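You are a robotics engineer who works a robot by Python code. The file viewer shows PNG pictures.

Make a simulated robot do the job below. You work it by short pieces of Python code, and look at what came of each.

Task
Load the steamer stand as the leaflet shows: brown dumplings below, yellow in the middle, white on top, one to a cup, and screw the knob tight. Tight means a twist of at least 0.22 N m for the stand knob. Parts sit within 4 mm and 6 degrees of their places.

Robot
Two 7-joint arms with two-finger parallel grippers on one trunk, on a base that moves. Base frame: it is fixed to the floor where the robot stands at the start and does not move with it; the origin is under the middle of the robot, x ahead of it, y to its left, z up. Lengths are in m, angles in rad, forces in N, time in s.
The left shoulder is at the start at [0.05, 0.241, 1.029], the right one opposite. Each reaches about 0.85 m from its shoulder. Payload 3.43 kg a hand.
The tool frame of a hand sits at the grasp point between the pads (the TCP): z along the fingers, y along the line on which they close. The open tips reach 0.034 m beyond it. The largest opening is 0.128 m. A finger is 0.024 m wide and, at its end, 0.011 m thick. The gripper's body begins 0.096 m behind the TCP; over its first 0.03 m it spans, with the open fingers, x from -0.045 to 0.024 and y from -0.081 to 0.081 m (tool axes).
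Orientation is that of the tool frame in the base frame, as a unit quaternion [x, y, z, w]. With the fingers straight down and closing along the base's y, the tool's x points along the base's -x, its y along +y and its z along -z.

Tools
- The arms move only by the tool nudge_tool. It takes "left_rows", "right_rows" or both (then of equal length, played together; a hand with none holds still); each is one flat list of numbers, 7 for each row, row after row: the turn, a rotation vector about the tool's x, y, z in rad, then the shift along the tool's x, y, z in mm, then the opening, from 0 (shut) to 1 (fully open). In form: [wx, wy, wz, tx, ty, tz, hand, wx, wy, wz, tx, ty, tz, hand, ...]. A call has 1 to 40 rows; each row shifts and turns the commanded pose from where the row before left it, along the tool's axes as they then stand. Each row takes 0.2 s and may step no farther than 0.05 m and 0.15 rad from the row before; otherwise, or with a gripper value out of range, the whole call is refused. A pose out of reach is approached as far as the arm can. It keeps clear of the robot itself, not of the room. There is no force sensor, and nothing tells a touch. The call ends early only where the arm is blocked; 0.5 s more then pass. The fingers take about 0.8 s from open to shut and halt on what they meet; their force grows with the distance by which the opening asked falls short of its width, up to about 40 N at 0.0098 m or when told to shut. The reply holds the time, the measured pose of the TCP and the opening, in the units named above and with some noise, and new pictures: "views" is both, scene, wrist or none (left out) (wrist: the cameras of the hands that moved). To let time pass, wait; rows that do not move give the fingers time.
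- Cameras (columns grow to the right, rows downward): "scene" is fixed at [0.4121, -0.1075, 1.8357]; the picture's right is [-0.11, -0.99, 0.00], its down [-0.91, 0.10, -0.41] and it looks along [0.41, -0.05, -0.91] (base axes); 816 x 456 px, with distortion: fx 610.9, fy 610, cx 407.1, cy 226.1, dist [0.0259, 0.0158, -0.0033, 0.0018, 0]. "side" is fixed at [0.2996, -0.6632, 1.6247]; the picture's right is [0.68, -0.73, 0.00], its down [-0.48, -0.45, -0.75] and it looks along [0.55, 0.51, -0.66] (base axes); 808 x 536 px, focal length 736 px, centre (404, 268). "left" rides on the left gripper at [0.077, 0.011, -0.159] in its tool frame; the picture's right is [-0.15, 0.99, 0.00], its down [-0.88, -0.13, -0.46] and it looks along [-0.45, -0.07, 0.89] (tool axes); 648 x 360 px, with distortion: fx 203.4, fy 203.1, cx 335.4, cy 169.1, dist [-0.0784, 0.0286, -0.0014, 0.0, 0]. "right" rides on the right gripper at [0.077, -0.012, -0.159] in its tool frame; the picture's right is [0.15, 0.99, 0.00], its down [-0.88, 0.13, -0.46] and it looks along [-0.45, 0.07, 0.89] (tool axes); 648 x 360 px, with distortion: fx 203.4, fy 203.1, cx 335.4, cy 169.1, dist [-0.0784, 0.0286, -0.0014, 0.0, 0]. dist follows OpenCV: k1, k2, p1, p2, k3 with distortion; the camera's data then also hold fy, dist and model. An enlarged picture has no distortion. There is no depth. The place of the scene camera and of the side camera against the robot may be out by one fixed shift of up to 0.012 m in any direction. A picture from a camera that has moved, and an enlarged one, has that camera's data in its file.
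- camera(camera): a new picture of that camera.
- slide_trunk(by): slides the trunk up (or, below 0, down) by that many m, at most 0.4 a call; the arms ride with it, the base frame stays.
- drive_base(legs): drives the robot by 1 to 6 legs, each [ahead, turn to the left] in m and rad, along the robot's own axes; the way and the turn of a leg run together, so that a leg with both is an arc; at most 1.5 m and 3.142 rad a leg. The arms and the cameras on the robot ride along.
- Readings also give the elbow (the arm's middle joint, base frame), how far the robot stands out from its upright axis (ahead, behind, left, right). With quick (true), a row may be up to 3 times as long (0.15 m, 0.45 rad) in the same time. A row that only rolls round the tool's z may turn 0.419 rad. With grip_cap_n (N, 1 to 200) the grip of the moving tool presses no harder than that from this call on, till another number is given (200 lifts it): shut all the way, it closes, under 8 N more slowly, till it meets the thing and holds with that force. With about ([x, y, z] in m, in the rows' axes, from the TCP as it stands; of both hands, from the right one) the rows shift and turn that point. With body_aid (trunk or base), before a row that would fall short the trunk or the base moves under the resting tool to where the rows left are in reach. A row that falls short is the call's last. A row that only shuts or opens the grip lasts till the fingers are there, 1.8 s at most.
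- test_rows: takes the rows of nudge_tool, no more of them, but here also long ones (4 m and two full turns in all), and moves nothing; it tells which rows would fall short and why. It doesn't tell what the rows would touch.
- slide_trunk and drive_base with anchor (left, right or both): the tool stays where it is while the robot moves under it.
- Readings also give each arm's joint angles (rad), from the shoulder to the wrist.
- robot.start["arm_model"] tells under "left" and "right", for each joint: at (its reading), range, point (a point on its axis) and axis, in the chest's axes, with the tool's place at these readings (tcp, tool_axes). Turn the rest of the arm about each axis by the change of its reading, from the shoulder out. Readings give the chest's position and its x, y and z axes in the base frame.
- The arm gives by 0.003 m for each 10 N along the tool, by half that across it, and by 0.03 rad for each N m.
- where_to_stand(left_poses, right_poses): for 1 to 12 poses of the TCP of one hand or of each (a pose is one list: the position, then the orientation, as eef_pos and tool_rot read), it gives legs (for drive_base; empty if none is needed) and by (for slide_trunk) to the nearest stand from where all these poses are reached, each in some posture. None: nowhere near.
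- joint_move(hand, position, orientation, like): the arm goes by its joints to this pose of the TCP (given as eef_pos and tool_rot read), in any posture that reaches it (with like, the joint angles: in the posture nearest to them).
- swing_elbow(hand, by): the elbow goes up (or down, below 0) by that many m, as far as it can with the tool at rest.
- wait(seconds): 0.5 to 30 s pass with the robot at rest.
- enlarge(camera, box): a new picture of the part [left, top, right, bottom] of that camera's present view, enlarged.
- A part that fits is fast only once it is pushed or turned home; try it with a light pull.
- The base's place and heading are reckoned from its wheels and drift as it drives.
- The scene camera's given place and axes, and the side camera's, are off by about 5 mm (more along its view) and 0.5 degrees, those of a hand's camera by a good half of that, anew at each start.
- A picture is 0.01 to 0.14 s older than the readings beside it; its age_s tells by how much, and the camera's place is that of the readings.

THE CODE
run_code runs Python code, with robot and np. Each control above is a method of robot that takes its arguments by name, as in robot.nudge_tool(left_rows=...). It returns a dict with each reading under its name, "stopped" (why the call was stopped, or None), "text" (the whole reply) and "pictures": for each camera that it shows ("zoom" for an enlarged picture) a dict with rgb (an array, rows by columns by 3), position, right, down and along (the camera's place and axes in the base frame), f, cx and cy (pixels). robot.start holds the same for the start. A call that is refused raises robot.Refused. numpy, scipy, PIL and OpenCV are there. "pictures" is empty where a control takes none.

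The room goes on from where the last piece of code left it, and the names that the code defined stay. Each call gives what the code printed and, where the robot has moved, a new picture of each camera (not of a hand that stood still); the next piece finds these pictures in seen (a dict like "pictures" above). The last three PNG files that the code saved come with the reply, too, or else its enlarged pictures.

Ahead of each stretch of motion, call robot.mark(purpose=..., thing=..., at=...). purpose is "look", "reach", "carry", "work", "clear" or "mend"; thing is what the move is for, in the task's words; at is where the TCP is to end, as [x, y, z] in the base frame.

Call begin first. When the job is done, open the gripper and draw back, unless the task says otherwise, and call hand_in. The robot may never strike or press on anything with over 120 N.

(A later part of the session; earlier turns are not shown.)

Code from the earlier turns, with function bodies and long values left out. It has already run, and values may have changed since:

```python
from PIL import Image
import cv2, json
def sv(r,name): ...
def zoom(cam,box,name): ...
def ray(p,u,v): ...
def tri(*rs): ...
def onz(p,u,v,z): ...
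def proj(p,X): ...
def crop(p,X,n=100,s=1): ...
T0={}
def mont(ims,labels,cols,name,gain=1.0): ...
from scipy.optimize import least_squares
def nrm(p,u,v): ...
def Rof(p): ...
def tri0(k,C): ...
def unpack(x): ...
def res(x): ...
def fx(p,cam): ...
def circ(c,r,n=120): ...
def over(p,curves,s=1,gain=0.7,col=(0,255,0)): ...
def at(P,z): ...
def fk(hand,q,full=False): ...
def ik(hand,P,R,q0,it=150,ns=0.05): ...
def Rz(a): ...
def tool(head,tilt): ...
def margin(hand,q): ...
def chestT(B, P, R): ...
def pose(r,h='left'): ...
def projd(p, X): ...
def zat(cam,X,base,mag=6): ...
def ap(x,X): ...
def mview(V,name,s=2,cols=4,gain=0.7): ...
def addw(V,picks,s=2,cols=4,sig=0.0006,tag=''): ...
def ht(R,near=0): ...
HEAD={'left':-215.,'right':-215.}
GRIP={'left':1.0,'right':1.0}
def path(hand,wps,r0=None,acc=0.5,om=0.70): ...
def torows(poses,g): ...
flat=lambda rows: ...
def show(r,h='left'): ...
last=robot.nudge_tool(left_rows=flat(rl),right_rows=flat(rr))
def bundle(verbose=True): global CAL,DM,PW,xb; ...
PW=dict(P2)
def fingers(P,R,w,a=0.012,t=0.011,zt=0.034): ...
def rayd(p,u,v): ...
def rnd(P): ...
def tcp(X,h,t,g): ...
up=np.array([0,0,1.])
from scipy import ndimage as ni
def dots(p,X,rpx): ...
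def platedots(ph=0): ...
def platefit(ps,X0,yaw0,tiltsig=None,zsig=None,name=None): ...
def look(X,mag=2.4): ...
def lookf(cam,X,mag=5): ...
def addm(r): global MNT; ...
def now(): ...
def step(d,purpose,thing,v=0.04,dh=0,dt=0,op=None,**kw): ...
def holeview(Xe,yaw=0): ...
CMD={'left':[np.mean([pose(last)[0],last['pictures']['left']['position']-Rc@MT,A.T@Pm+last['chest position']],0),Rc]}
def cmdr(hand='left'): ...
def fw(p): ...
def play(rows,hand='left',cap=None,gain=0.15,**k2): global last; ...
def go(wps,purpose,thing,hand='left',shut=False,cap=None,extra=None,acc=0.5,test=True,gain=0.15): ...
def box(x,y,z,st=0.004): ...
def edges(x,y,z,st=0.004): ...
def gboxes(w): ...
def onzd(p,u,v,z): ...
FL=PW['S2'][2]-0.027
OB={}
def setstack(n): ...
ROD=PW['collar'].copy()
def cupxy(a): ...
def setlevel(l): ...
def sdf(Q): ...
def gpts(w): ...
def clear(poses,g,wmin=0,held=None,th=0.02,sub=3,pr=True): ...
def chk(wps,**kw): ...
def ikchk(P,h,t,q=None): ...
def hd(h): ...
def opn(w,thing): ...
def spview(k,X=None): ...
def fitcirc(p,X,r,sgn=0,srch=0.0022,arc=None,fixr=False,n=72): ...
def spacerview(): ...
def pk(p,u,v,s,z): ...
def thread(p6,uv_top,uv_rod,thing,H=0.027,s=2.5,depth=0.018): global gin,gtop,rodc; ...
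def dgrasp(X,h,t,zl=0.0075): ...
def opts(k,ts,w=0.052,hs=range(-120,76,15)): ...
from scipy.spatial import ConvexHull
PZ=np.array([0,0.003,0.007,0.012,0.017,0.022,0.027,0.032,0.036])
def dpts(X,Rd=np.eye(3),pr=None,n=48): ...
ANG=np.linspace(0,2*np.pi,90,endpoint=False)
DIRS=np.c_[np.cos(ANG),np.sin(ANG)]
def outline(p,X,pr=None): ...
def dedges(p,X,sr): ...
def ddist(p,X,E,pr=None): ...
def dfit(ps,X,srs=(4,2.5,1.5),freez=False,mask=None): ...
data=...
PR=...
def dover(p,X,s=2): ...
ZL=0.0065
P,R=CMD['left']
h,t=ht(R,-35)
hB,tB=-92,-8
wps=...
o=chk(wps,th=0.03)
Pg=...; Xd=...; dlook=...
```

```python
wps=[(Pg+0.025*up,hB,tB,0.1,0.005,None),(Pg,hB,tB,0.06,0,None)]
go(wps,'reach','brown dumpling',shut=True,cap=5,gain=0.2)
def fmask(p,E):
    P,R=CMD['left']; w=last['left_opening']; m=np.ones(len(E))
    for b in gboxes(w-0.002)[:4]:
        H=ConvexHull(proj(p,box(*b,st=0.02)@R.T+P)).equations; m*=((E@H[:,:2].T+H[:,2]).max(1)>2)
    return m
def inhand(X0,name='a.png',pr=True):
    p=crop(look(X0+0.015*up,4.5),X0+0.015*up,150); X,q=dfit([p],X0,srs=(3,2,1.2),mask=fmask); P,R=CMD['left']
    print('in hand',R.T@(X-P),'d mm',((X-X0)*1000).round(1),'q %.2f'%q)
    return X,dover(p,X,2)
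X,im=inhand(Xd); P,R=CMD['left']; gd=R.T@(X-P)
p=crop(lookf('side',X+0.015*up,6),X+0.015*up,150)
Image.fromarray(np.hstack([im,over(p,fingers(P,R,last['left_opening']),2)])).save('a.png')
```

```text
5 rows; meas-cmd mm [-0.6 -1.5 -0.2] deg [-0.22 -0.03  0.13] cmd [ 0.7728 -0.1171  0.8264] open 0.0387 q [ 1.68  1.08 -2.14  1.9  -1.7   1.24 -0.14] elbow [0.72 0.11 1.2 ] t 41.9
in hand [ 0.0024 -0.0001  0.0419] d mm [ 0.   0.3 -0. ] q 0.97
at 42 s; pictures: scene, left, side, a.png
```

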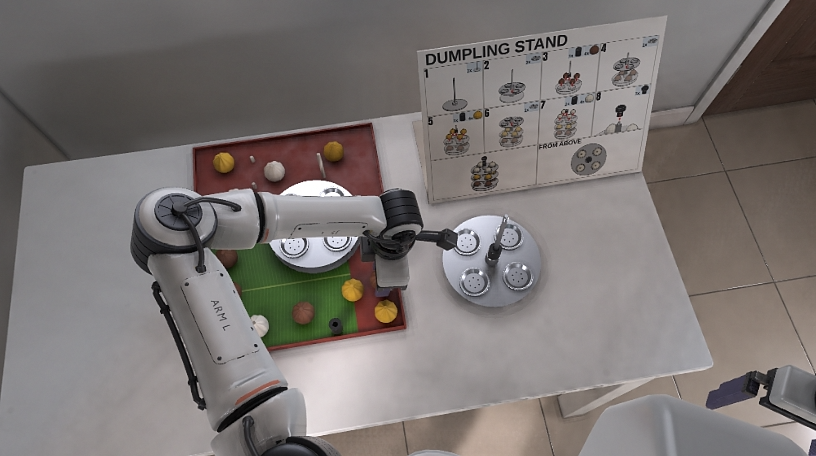

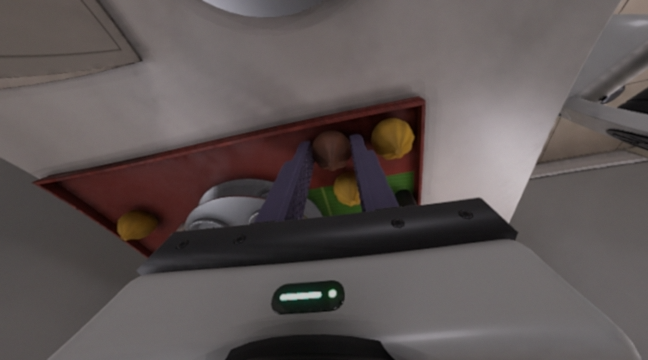

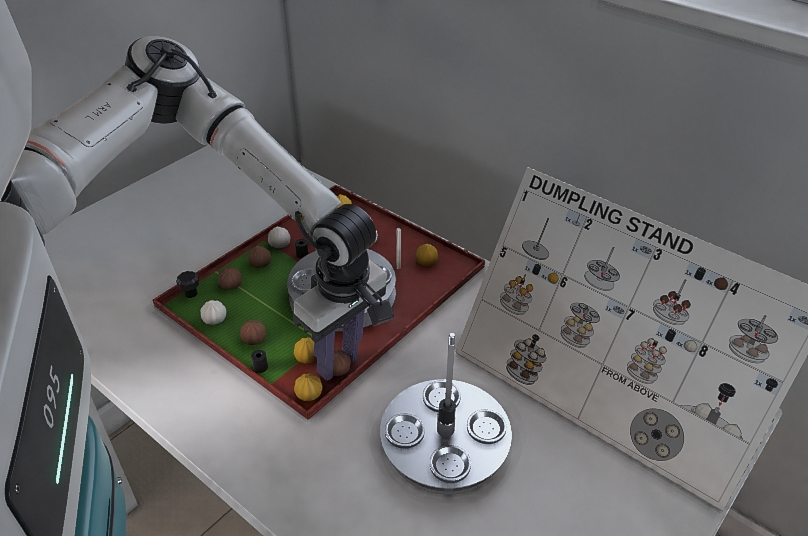

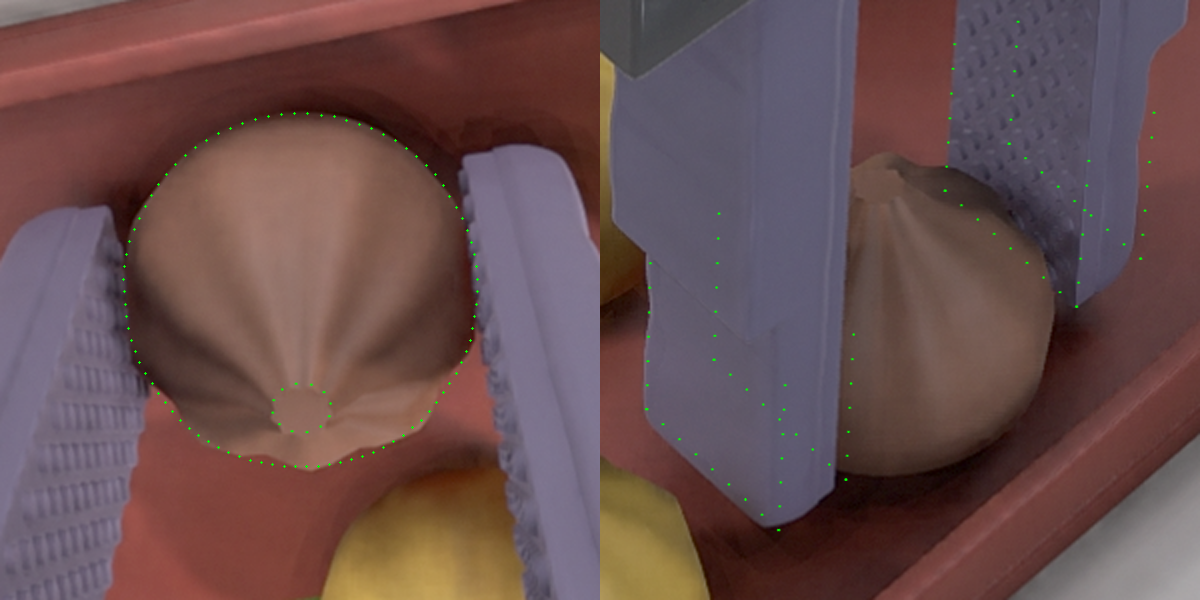

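```python
PL=np.array([0.7784,-0.3148,0.804]); PYAW=0.16
def cupX(a,X=None,yaw=None):
    X=PL if X is None else X; yaw=PYAW if yaw is None else yaw
    return X+0.055*hd(a+yaw)+0.004*up
def heldpts():
    P,R=CMD['left']; return (dpts(P+R@gd,n=16)-P)@R
OB.pop('B4')
hC=-45; Xc=cupX(315); Pa=tcp(Xc+0.014*up,hC,tB,gd); P=CMD['left'][0]
wps=[(P+0.085*up,hB,tB,0.15,0.04,None),(np.array([0.845,-0.24,0.955]),-70,tB,0.22,0.06,None),(np.array([0.842,-0.335,0.94]),-50,tB,0.18,0.03,None),(Pa+0.035*up,hC,tB,0.15,0.02,None),(Pa,hC,tB,0.08,0,None)]
o=chk(wps,wmin=0.039,held=heldpts(),th=0.04)
if o['rod'][0]>8:
    go(wps,'carry','brown dumpling',gain=0.5)
    def cuplook(a):
        global gd
        P,R=CMD['left']; X,im=inhand(P+R@gd); gd=R.T@(X-P)
        pz=look(PL,2.2); Xp,Rp=platefit([pz],PL,PYAW,tiltsig=0.003,zsig=0.001)
        ps=crop(lookf('side',X+0.015*up,5),X+0.015*up,150)
        Xc=cupX(a,Xp,np.degrees(np.arctan2(Rp[1,0],Rp[0,0])))
        Image.fromarray(np.hstack([im,dover(ps,X,2)])).save('a.png')
        Image.fromarray(over(pz,[circ(Xc,0.0175,40),circ(Xc+0.006*up,0.025,60),platedots()@Rp.T+Xp],1.5)).save('b.png')
        print('cup',Xc,'vs fixed',((Xc-cupX(a))*1000).round(1),'dumpling-cup mm',((X-Xc)*1000).round(1))
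        return Xc
    Xc=cuplook(315)
```

```text
clear {'floor': (3.7, 1), 'wall': (5.0, 1), 'cups': (8.4, 13), 'Y4': (9.8, 1), 'plate': (14.4, 13), 'Y3': (14.6, 1), 'rod': (17.5, 12), 'shub': (22.2, 13), 'sp': (23.2, 12)} of 13
13 rows; meas-cmd mm [-1.2  1.3 -0.6] deg [-0.08 -0.27 -0.02] cmd [ 0.8197 -0.3561  0.8638] open 0.0387 q [ 1.57  0.34 -1.95  0.98 -1.29  1.38  0.43] elbow [ 0.73 -0.11  1.18] t 45.0
in hand [ 0.0026 -0.0001  0.0419] d mm [ 0.1 -0.1 -0. ] q 0.98
plate: dots [4] rms 0.30 bottom [ 0.7801 -0.3162  0.8048] tilt deg [-0.01  0.04] yaw 0.32
cup [ 0.8192 -0.3549  0.8088] vs fixed [ 1.8 -1.3  0.8] dumpling-cup mm [-2.2  1.8 12.9]
at 45 s; pictures: scene, left, side, a.png, b.png
```

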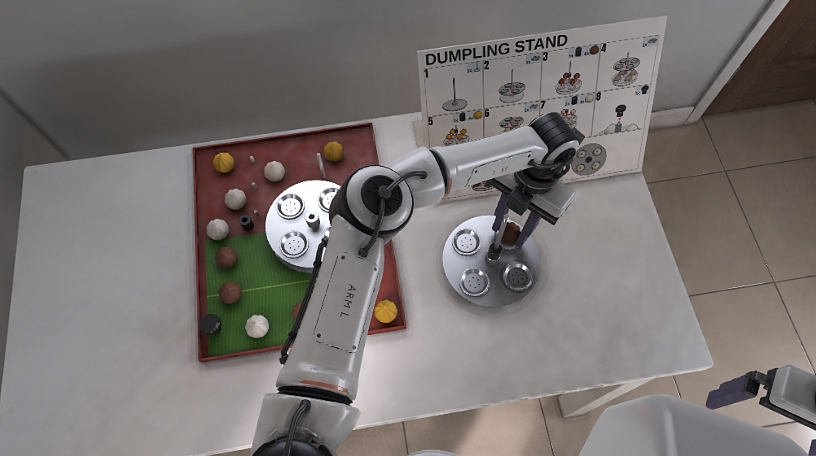

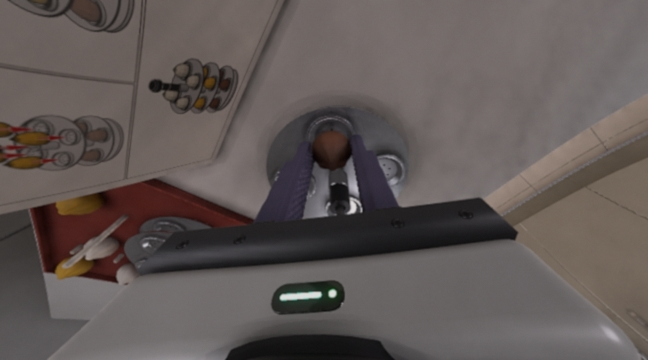

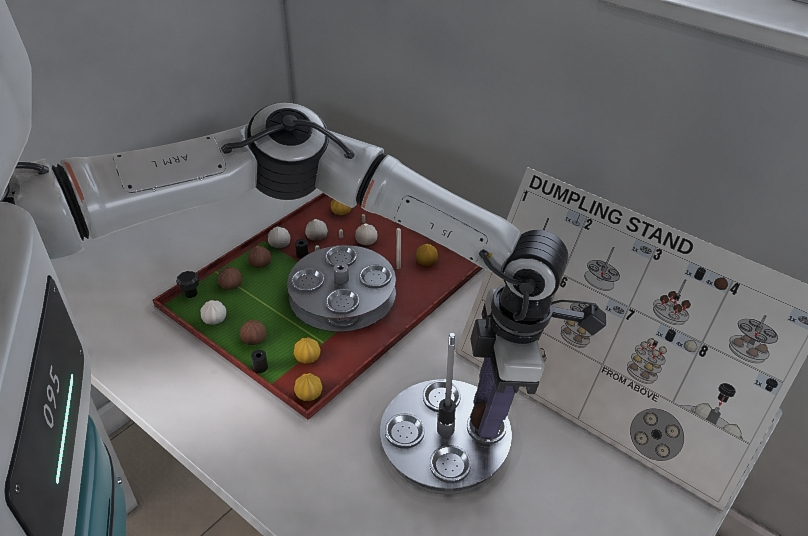

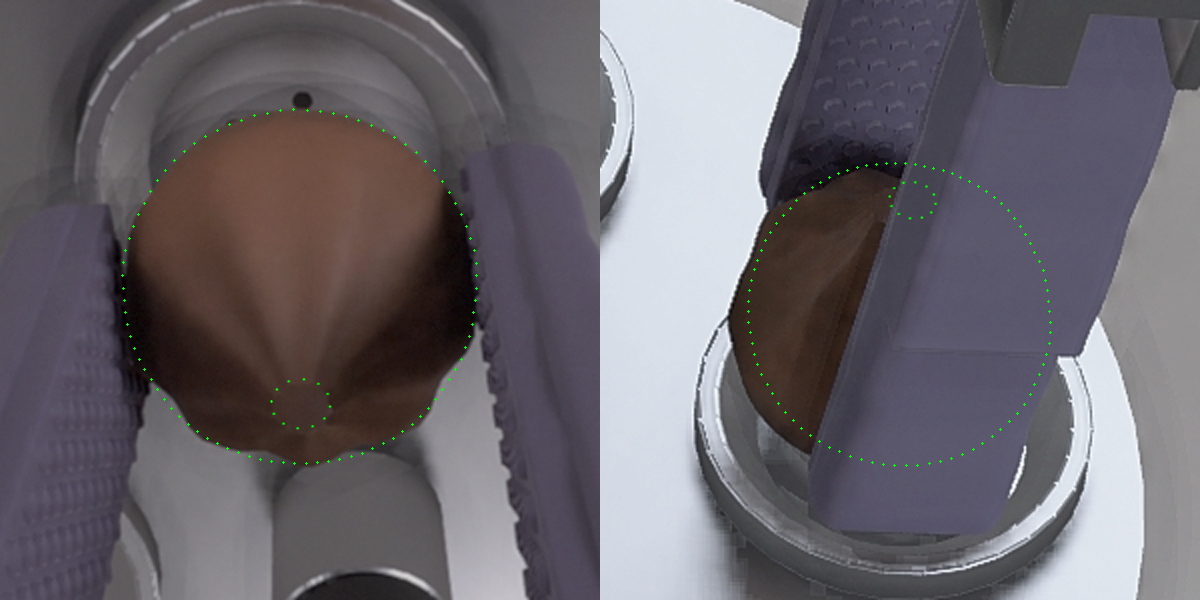

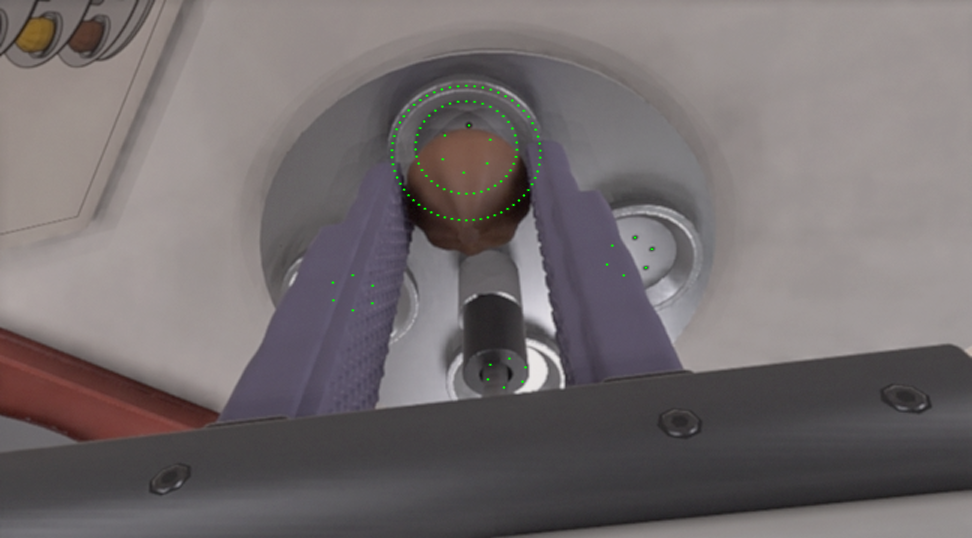

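```python
def setdown(Xc,h,t,thing,gap=0.0010):
    Pe=tcp(Xc+gap*up,h,t,gd)
    go([(Pe+0.007*up,h,t,0.03,0.003,None),(Pe,h,t,0.02,0,None)],'carry',thing,gain=0.2)
    P,R=CMD['left']; X,im=inhand(P+R@gd)
    ps=crop(lookf('side',X+0.015*up,5),X+0.015*up,150)
    Image.fromarray(np.hstack([im,dover(ps,X,2)])).save('a.png')
setdown(Xc,hC,tB,'brown dumpling')
```

```text
3 rows; meas-cmd mm [ 0.3 -1.1  0.9] deg [-0.1  -0.02 -0.01] cmd [ 0.8214 -0.3573  0.8516] open 0.0387 q [ 1.55  0.31 -1.95  0.93 -1.29  1.37  0.4 ] elbow [ 0.72 -0.12  1.18] t 46.0
in hand [ 0.0027 -0.0001  0.0418] d mm [ 0.1 -0.1 -0. ] q 0.97
at 46 s; pictures: scene, left, side, a.png
```

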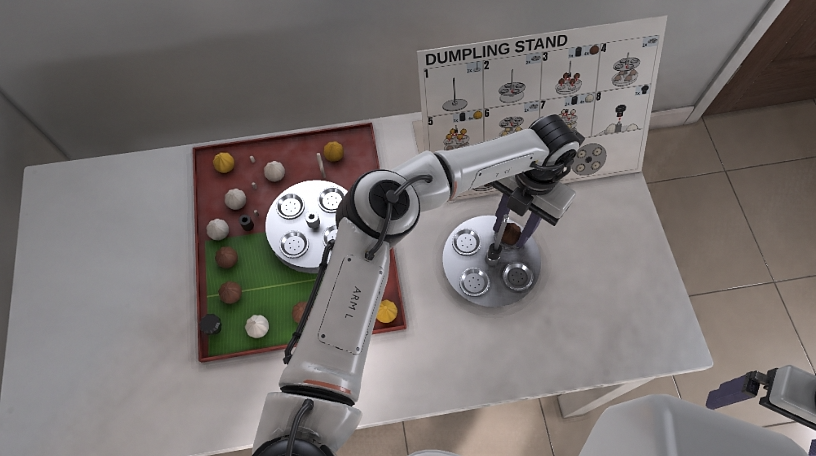

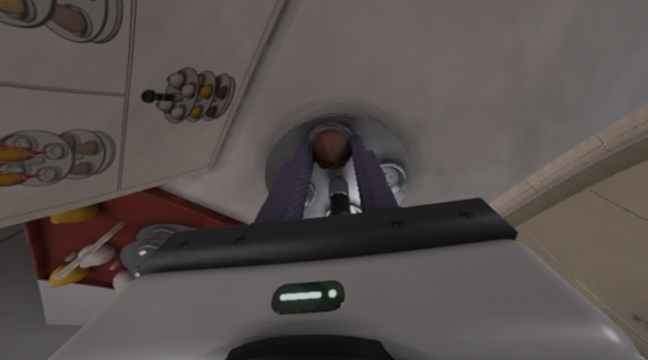

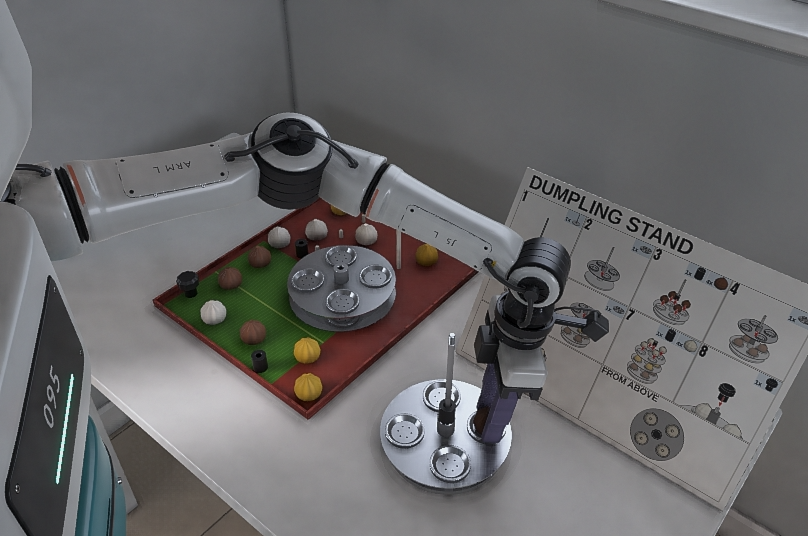

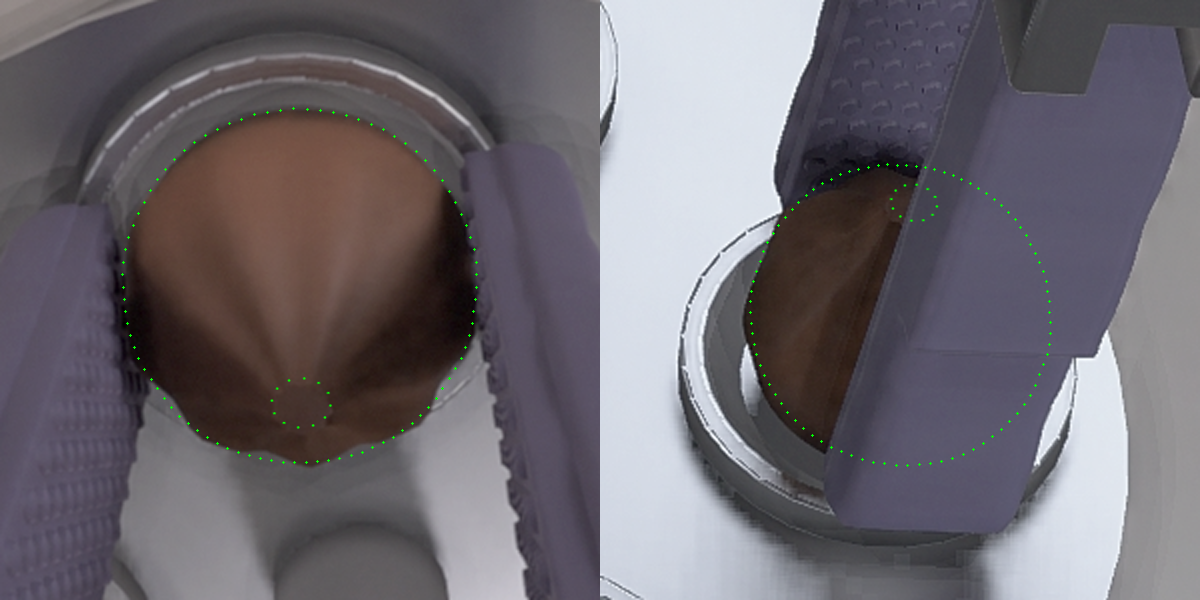

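```python
P,R=CMD['left']; X=P+R@gd
pf=[crop(lookf(c,X+0.015*up,5),X+0.015*up,150) for c in ('side','scene')]
Xf,q=dfit(pf,X,srs=(3,2,1.2),mask=fmask,freez=True); print(Xf,q,(Xf-cupX(315))*1000)
X2,_=platefit([lookf('side',ROD,4),lookf('scene',ROD,4)],PL,0)
pe=crop(lookf('side',cupX(225),6),cupX(225),150); pe2=crop(lookf('scene',cupX(225),6),cupX(225),150)
cv=[circ(cupX(225)+0.007*up,0.026,60),circ(cupX(225)+0.007*up,0.023,60),circ(cupX(225),0.0175,40)]
Image.fromarray(np.vstack([np.hstack([dover(p,Xf,2) for p in pf]),np.hstack([over(pe,cv,2),over(pe2,cv,2)])])).save('a.png')
```

```text
[ 0.8179 -0.3552  0.8096] 0.9611111111111111 [ 0.5134 -1.6517  1.5903]
plate: dots [15, 18] rms 0.50 bottom [ 0.7784 -0.3148  0.8041] tilt deg [ 0.14 -0.1 ] yaw 0.17
at 46 s; pictures: a.png
```

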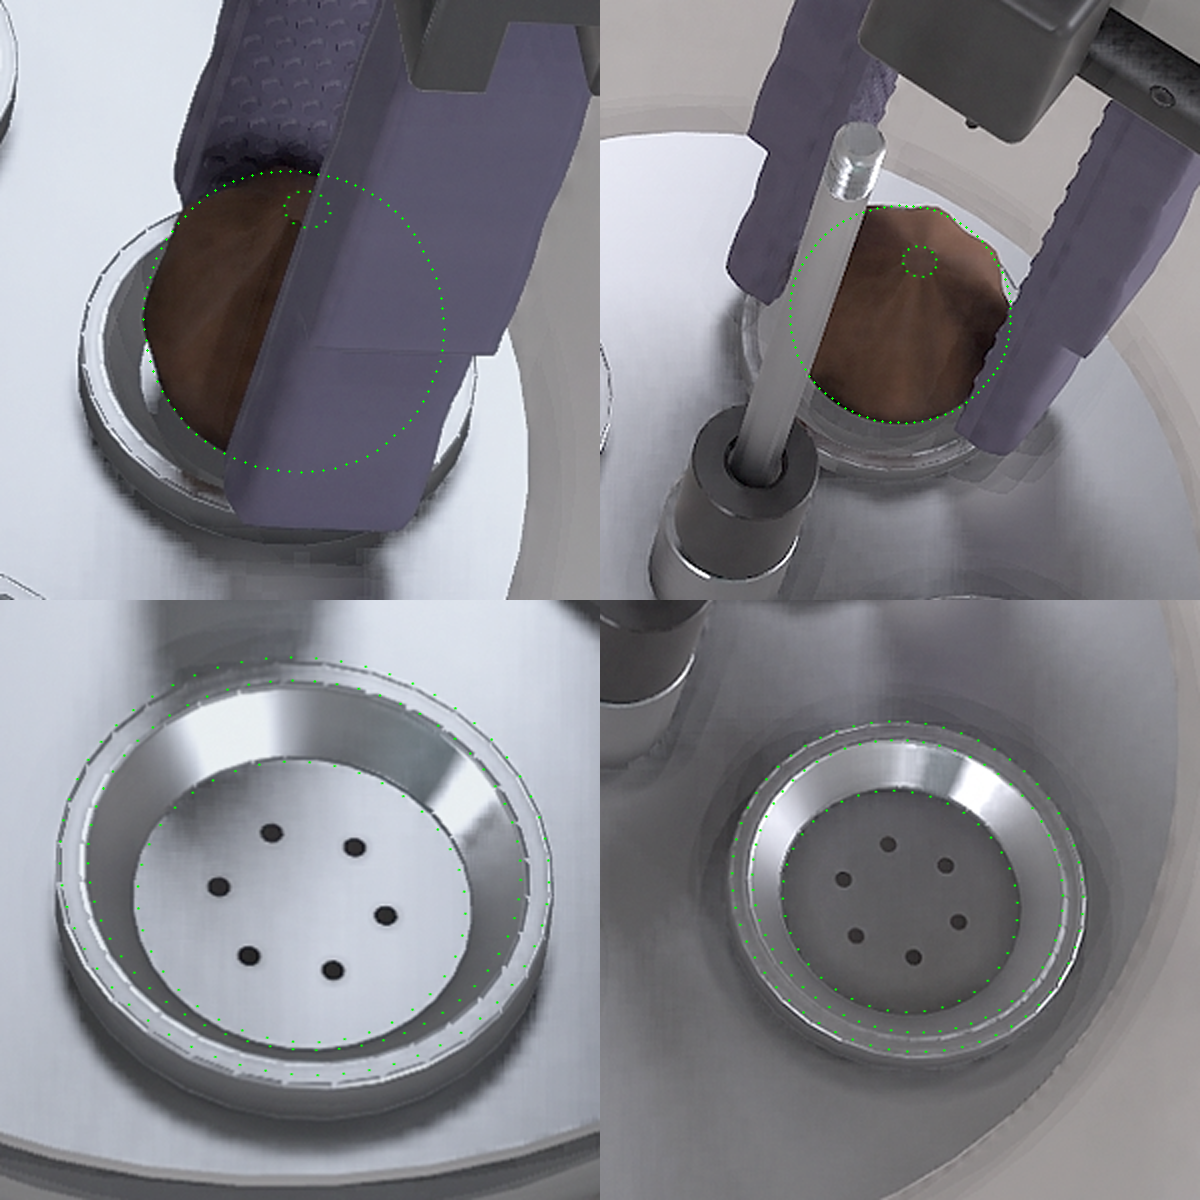

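```python
def release(thing,d=(0,0,0),w=0.051):
    P,R=CMD['left']; rows=[]
    if np.linalg.norm(d)>0: rows.append([0,0,0]+[float(x) for x in R.T@np.array(d)*1000]+[0.0])
    rows.append([0,0,0,0,0,0,w/0.128]); robot.mark(purpose='clear',thing=thing,at=rnd(P+d)); play(rows,gain=0.2)
def placed(name,a):
    X=cupX(a); OB[name]=[(X[:2],0.0205,0.78,X[2]+0.024),(X[:2],0.012,0.78,X[2]+0.036)]
def verify(cups,name='c.png'):
    ims=[]
    for a in cups:
        X=cupX(a); pf=[crop(lookf(c,X+0.015*up,5),X+0.015*up,120) for c in ('side','scene')]
        Xf,q=dfit(pf,X,srs=(4,2.5,1.2)); print('cup',a,'off mm',((Xf-X)*1000).round(1),'q %.2f'%q); ims.append(np.vstack([dover(p,Xf,1.4) for p in pf]))
    Image.fromarray(np.hstack(ims)).save(name)
release('brown dumpling',(-0.0003,0.001,-0.0006)); placed('d315',315)
P=CMD['left'][0]; hB,tB=-20,8; Pg=dgrasp(at(PW['B2'],FL),hB,tB,ZL)
wps=[(P+[0.002,-0.002,0.055],hC,-8,0.13,0.02,None),(np.array([0.85,-0.325,0.95]),-45,-8,0.2,0.04,None),(np.array([0.845,-0.20,0.96]),-40,-4,0.24,0.08,0.054),(Pg+[0,-0.03,0.09],hB,tB,0.24,0.04,None),(Pg+0.045*up,hB,tB,0.2,0,None)]
o=chk(wps,th=0.04)
if o['rod'][0]>8:
    go(wps,'reach','brown dumpling',gain=0.5); Xd=dlook('B2'); verify([315])
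```

```text
2 rows; meas-cmd mm [-0.3 -0.2 -0.2] deg [-0.09  0.25 -0.04] cmd [ 0.8212 -0.3565  0.8512] open 0.0509 q [ 1.54  0.31 -1.95  0.92 -1.29  1.38  0.39] elbow [ 0.72 -0.12  1.18] t 46.9
clear {'d315': (4.5, 1), 'cups': (6.4, 1), 'plate': (12.1, 1), 'rod': (19.0, 1), 'B2': (22.4, 16), 'floor': (35.1, 1), 'shub': (36.8, 1), 'W4': (37.5, 16), 'sp': (37.7, 3)} of 16
16 rows; meas-cmd mm [ 0.8  0.3 -1.1] deg [-0.08  0.09 -0.1 ] cmd [0.7818 0.1572 0.8714] open 0.0537 q [ 1.97  2.14 -2.04  1.95 -1.84  1.4   0.13] elbow [0.48 0.29 1.12] t 50.5
B2 fit [0.7849 0.1559 0.7846] d mm [ 0.5 -0.3 -0. ] q 0.97
cup 315 off mm [-0.1 -0.6 -0. ] q 0.89
at 50 s; pictures: scene, left, side, a.png, c.png
```

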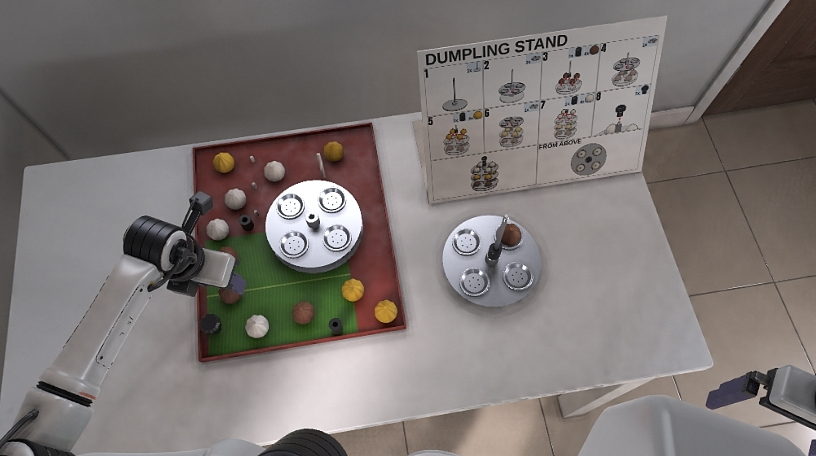

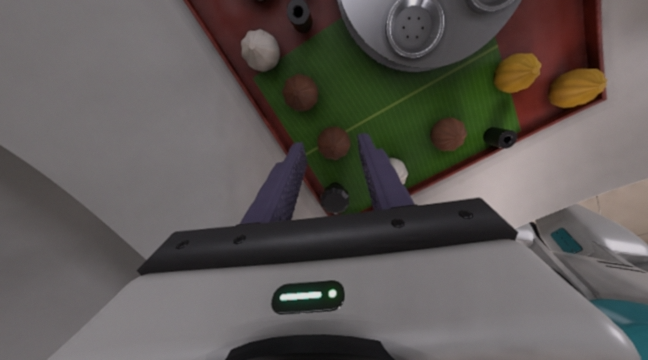

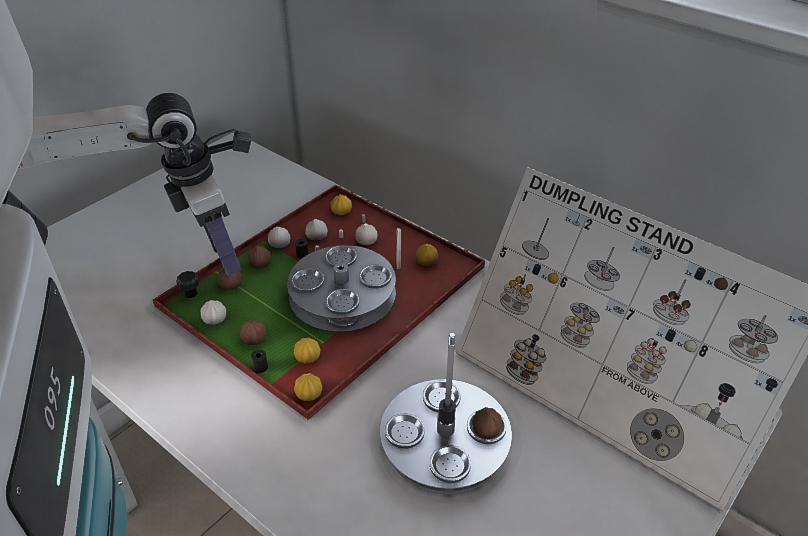

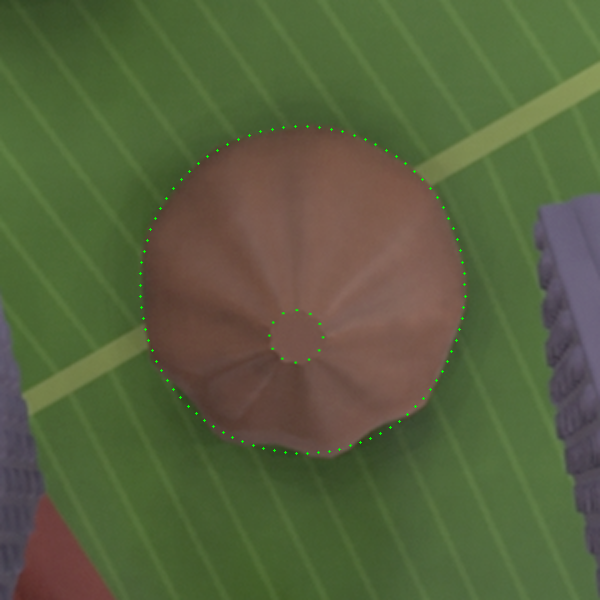

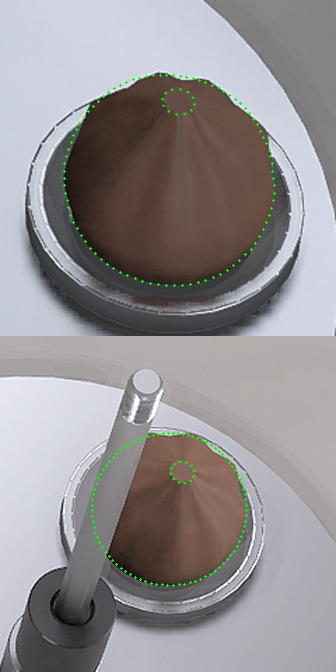

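```python
def grab(k,Xd,h,t,thing,w=None):
    global gd
    Pg=dgrasp(Xd,h,t,ZL); wps=[(Pg+0.028*up,h,t,0.1,0.005,w),(Pg,h,t,0.07,0,None)]
    go(wps,'reach',thing,shut=True,cap=5,gain=0.2)
    assert 0.035<last['left_opening']<0.043,last['left_opening']
    X,im=inhand(Xd); P,R=CMD['left']; gd=R.T@(X-P); OB.pop(k); Image.fromarray(im).save('c.png')
def carry(vias,a,h,t,thing,lift=0.075):
    P,R=CMD['left']; h0=HEAD['left']; Pa=tcp(cupX(a)+0.014*up,h,t,gd)
    wps=[(P+lift*up,h0,t,0.15,0.035,None)]+[(np.array(v),hh,t,0.24,0.06,None) for v,hh in vias]+[(Pa+0.05*up,h,t,0.22,0.035,None),(Pa,h,t,0.09,0,None)]
    o=chk(wps,wmin=0.039,held=heldpts(),th=0.03)
    bad={k:v for k,v in o.items() if v[1]>1 and v[0]<6}
    if bad: raise Exception(bad)
    go(wps,'carry',thing,gain=0.5)
def cuplook(a):
    global gd
    P,R=CMD['left']; X,im=inhand(P+R@gd); gd=R.T@(X-P); Xn=cupX(a)
    pz=look(PL,2.2); Xp,Rp=platefit([pz],PL,PYAW,tiltsig=0.003,zsig=0.001)
    Xc=cupX(a,Xp,np.degrees(np.arctan2(Rp[1,0],Rp[0,0])))
    pw=crop(look(Xc,4.5),Xc+0.01*up,150)
    ps=crop(lookf('side',X+0.015*up,5),X+0.015*up,150)
    Image.fromarray(np.hstack([im,over(pw,[circ(Xc,0.0175,40),circ(Xc+0.006*up,0.0262,60)],2),dover(ps,X,2)])).save('a.png')
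    print('cup vs fixed',((Xc-Xn)*1000).round(1),'dumpling-cup mm',((X-Xc)*1000).round(1))
    return Xn+0.7*(Xc-Xn)
grab('B2',Xd,hB,tB,'brown dumpling')
hC=-45; carry([((0.74,-0.13,0.94),-38)],135,hC,tB,'brown dumpling')
Xc=cuplook(135)
```

```text
5 rows; meas-cmd mm [-1.4  0.   0. ] deg [ 0.01 -0.04 -0.09] cmd [0.7823 0.1569 0.8264] open 0.0391 q [ 1.99  2.13 -2.19  1.91 -1.89  1.26  0.14] elbow [0.48 0.29 1.12] t 53.5
in hand [-0.0021 -0.0001  0.042 ] d mm [ 0.7 -0.3 -0. ] q 0.97
clear {'floor': (4.1, 1), 'cups': (8.4, 14), 'plate': (14.4, 14), 'wall': (21.8, 1), 'shub': (23.9, 14), 'sp': (24.9, 14), 'W4': (25.6, 1), 'B1': (27.5, 1), 'K': (29.4, 1)} of 14
14 rows; meas-cmd mm [1.  1.2 0.2] deg [ 0.04  0.16 -0.17] cmd [ 0.7367 -0.2734  0.8638] open 0.0391 q [ 1.75  0.78 -2.09  1.93 -1.72  1.08  1.  ] elbow [0.74 0.02 1.22] t 56.8
in hand [-0.002  -0.0001  0.042 ] d mm [ 0.1 -0.  -0. ] q 0.91
plate: dots [12] rms 0.51 bottom [ 0.7795 -0.3165  0.8058] tilt deg [ 0.03 -0.05] yaw 0.06
cup vs fixed [ 1.2 -1.6  1.8] dumpling-cup mm [-0.7  2.2 12.3]
at 57 s; pictures: scene, left, side, c.png, a.png
```

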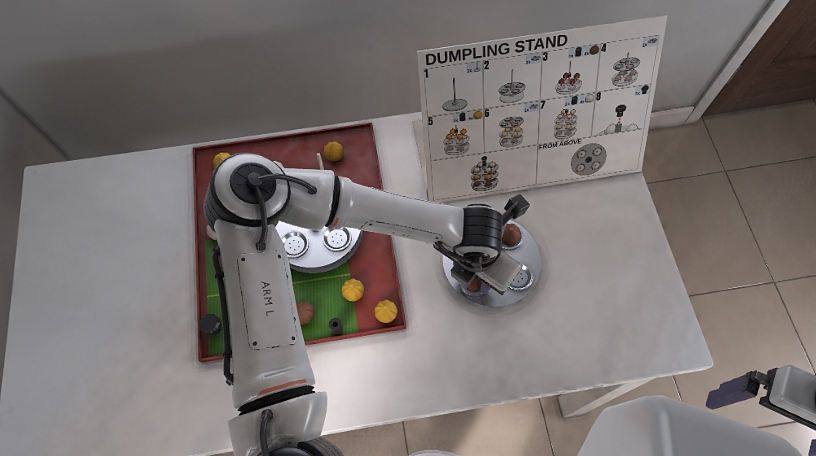

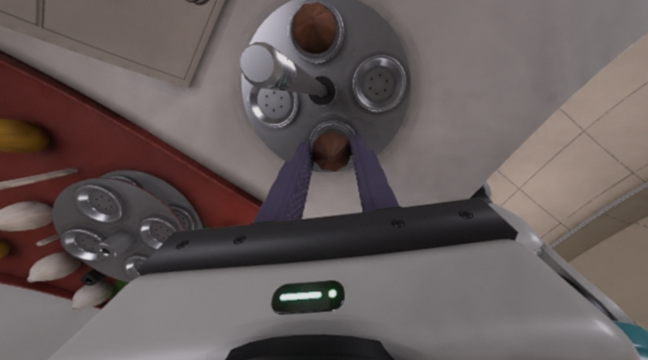

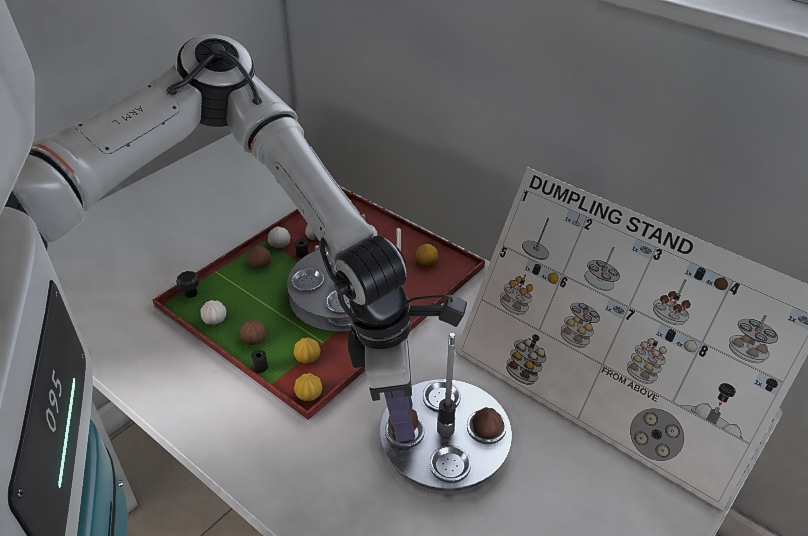

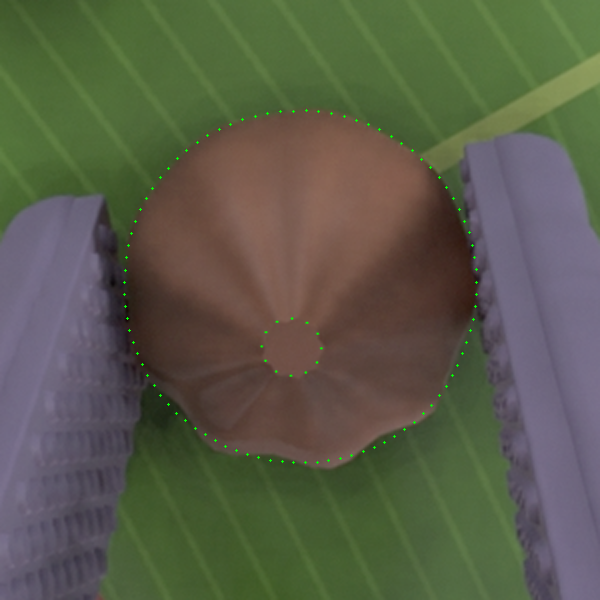

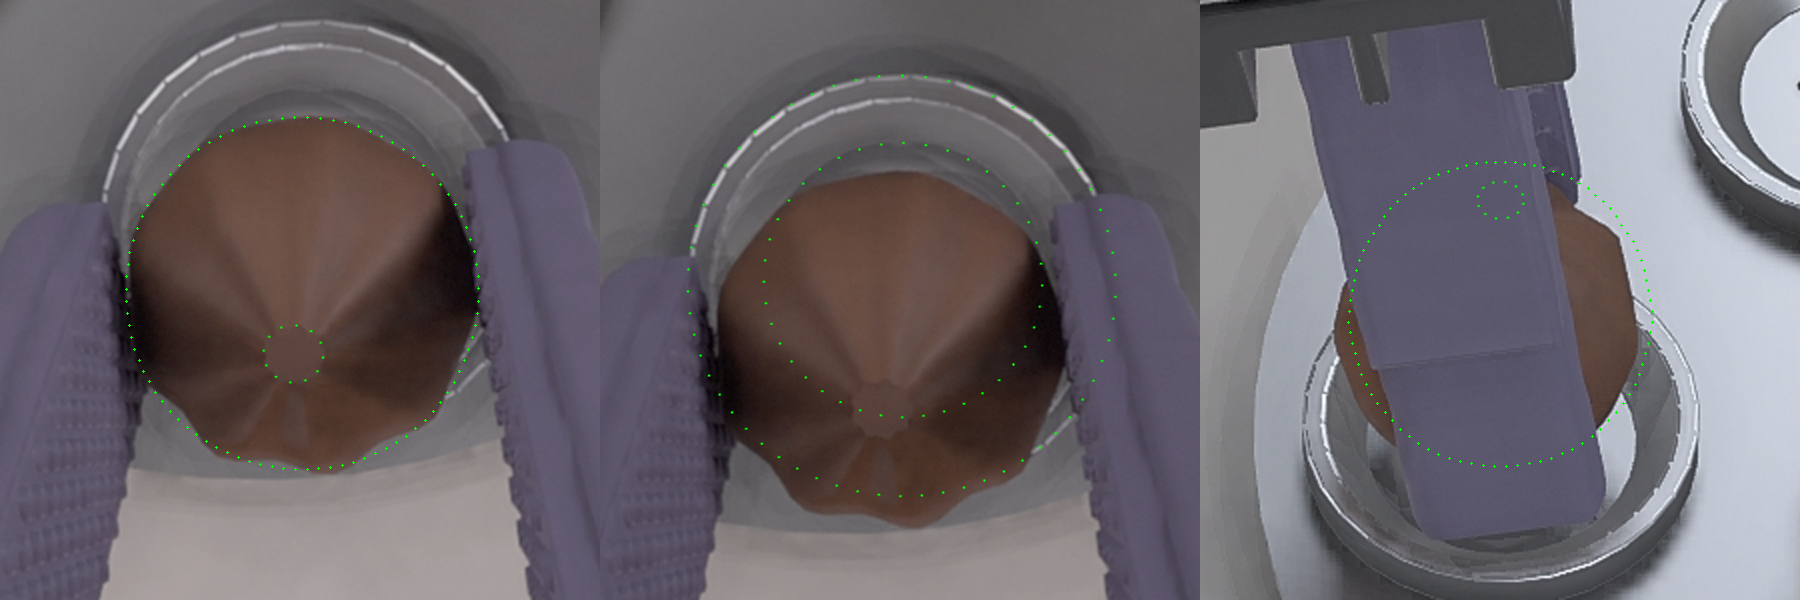

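```python
def put(Xc,h,t,thing,name,a,gap=0.0008):
    Pe=tcp(Xc+gap*up,h,t,gd)
    go([(Pe+0.007*up,h,t,0.03,0.003,None),(Pe,h,t,0.02,0,None)],'carry',thing,gain=0.2)
    release(thing); placed(name,a)
def nextpick(k,vias,h,t,thing,w=0.054,lift=0.05,ex=(0,0,0),above=0.045):
    P=CMD['left'][0]; h0=HEAD['left']; t0=ht(CMD['left'][1],h0)[1]; Pg=dgrasp(at(PW[k],FL),h,t,ZL)
    wps=[(P+lift*up+ex,h0,t0,0.13,0.015,None)]+[(np.array(v),hh,tt,0.24,0.06,w) for v,hh,tt in vias]+[(Pg+(above+0.04)*up,h,t,0.24,0.035,w),(Pg+above*up,h,t,0.2,0,None)]
    o=chk(wps,th=0.03); bad={k:v for k,v in o.items() if v[1]>3 and v[0]<6}
    if bad: raise Exception(bad)
    go(wps,'reach',thing,gain=0.5); return dlook(k)
put(Xc,hC,tB,'brown dumpling','d135',135)
hB,tB=5,-8
Xd=nextpick('B1',[((0.735,-0.20,0.94),-35,4)],hB,tB,'brown dumpling'); verify([315,135])
```

```text
3 rows; meas-cmd mm [-0.2 -0.7  0.7] deg [0.07 0.04 0.46] cmd [ 0.7374 -0.2745  0.8519] open 0.0391 q [ 1.72  0.76 -2.09  1.91 -1.74  1.06  1.02] elbow [0.74 0.02 1.21] t 57.8
1 rows; meas-cmd mm [ 0.1 -0.6  0.4] deg [0.06 0.03 0.37] cmd [ 0.7374 -0.2746  0.852 ] open 0.0512 q [ 1.72  0.76 -2.09  1.91 -1.74  1.06  1.02] elbow [0.74 0.02 1.21] t 58.7
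clear {'d135': (4.5, 1), 'cups': (7.6, 1), 'plate': (13.2, 1), 'B1': (22.4, 14), 'rod': (24.8, 1)} of 14
14 rows; meas-cmd mm [ 0.7 -0.3 -0.6] deg [ 0.01 -0.08  0.05] cmd [0.8559 0.1622 0.8714] open 0.0543 q [ 1.88  1.66 -2.12  1.39 -1.49  1.46  0.43] elbow [0.61 0.25 1.17] t 61.9
B1 fit [0.8528 0.1617 0.7846] d mm [-0.3 -0.3  0. ] q 0.96
cup 315 off mm [-0.1 -0.6 -0. ] q 0.89
cup 135 off mm [-0.5 -0.8 -0. ] q 0.86
at 62 s; pictures: scene, left, side, a.png, c.png
```

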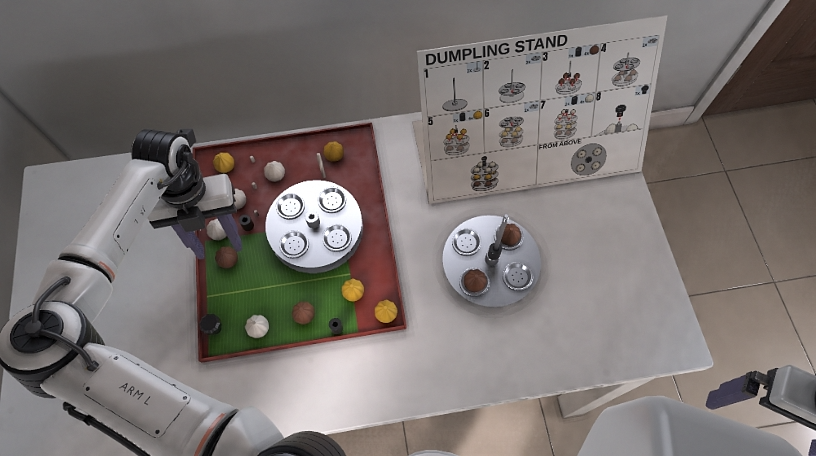

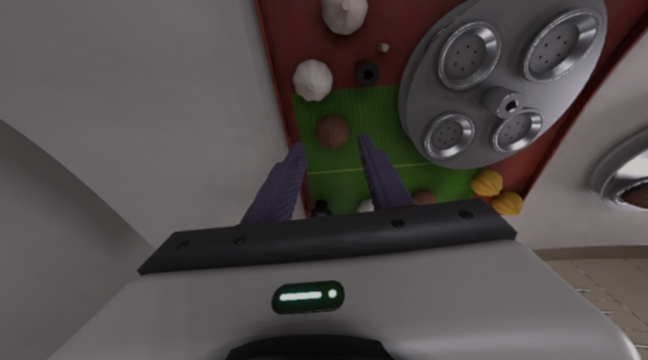

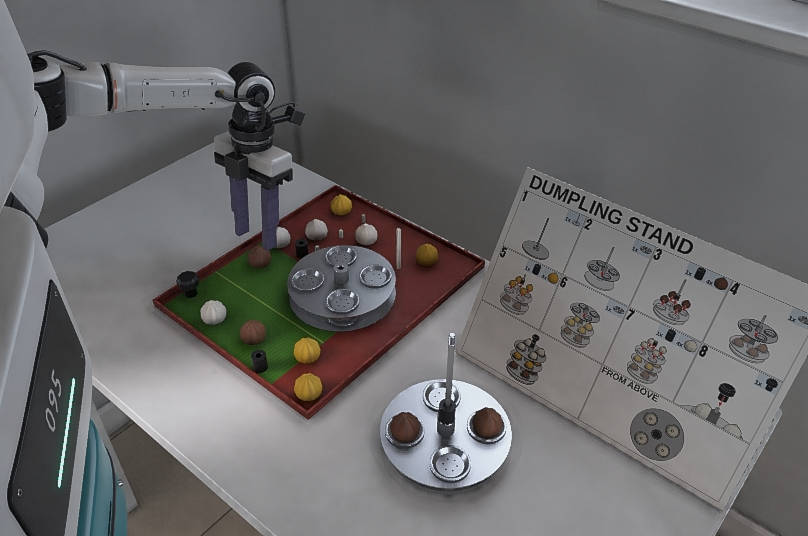

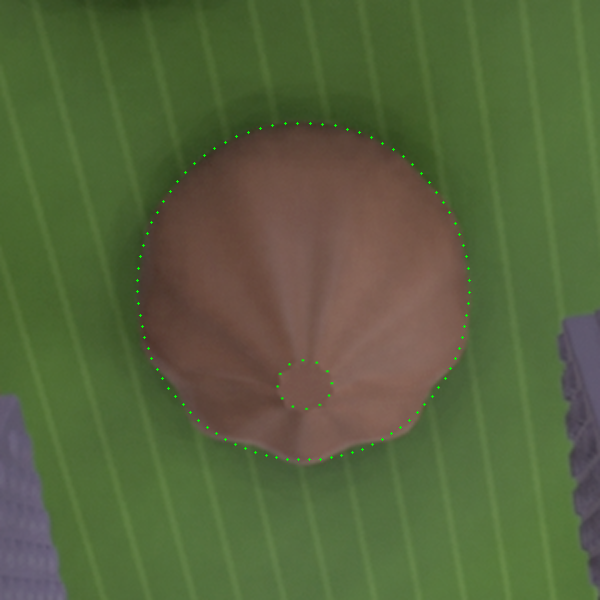

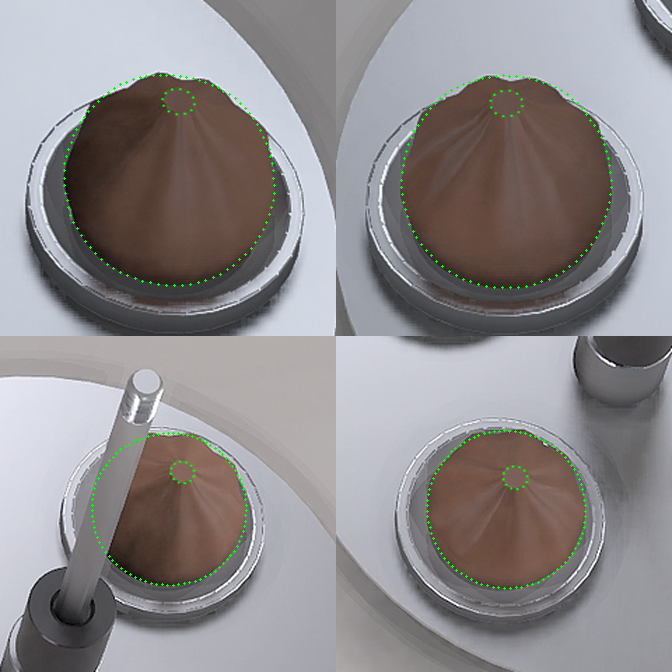

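```python
grab('B1',Xd,hB,tB,'brown dumpling')
hC=45; carry([((0.835,-0.14,0.945),35)],45,hC,tB,'brown dumpling',lift=0.09)
Xc=cuplook(45)
```

```text
5 rows; meas-cmd mm [0.3 0.5 0.7] deg [ 0.01 -0.08  0.05] cmd [0.8556 0.162  0.8264] open 0.0386 q [ 1.78  1.6  -2.2   1.34 -1.42  1.29  0.41] elbow [0.62 0.24 1.18] t 65.4
in hand [ 0.0032 -0.0001  0.0419] d mm [ 0.2  0.2 -0. ] q 0.96
clear {'floor': (3.9, 1), 'cups': (8.4, 15), 'plate': (14.4, 15), 'rod': (18.3, 14), 'wall': (19.1, 1), 'W1': (20.3, 1), 'shub': (24.0, 15), 'sp': (25.0, 14), 'd315': (27.2, 15), 'd135': (27.4, 15)} of 15
15 rows; meas-cmd mm [ 0.2 -0.1  1.1] deg [-0.02 -0.07 -0.09] cmd [ 0.8192 -0.274   0.864 ] open 0.0383 q [ 1.62  0.76 -1.93  1.45 -1.36  1.18  2.03] elbow [0.74 0.02 1.19] t 68.8
in hand [ 0.0033 -0.0002  0.0419] d mm [ 0.   0.1 -0. ] q 0.94
plate: dots [1] rms 0.03 bottom [ 0.7797 -0.3134  0.804 ] tilt deg [-0.  0.] yaw 0.09
cup vs fixed [ 1.3  1.3 -0. ] dumpling-cup mm [-1.2 -1.3 14.5]
at 69 s; pictures: scene, left, side, c.png, a.png
```

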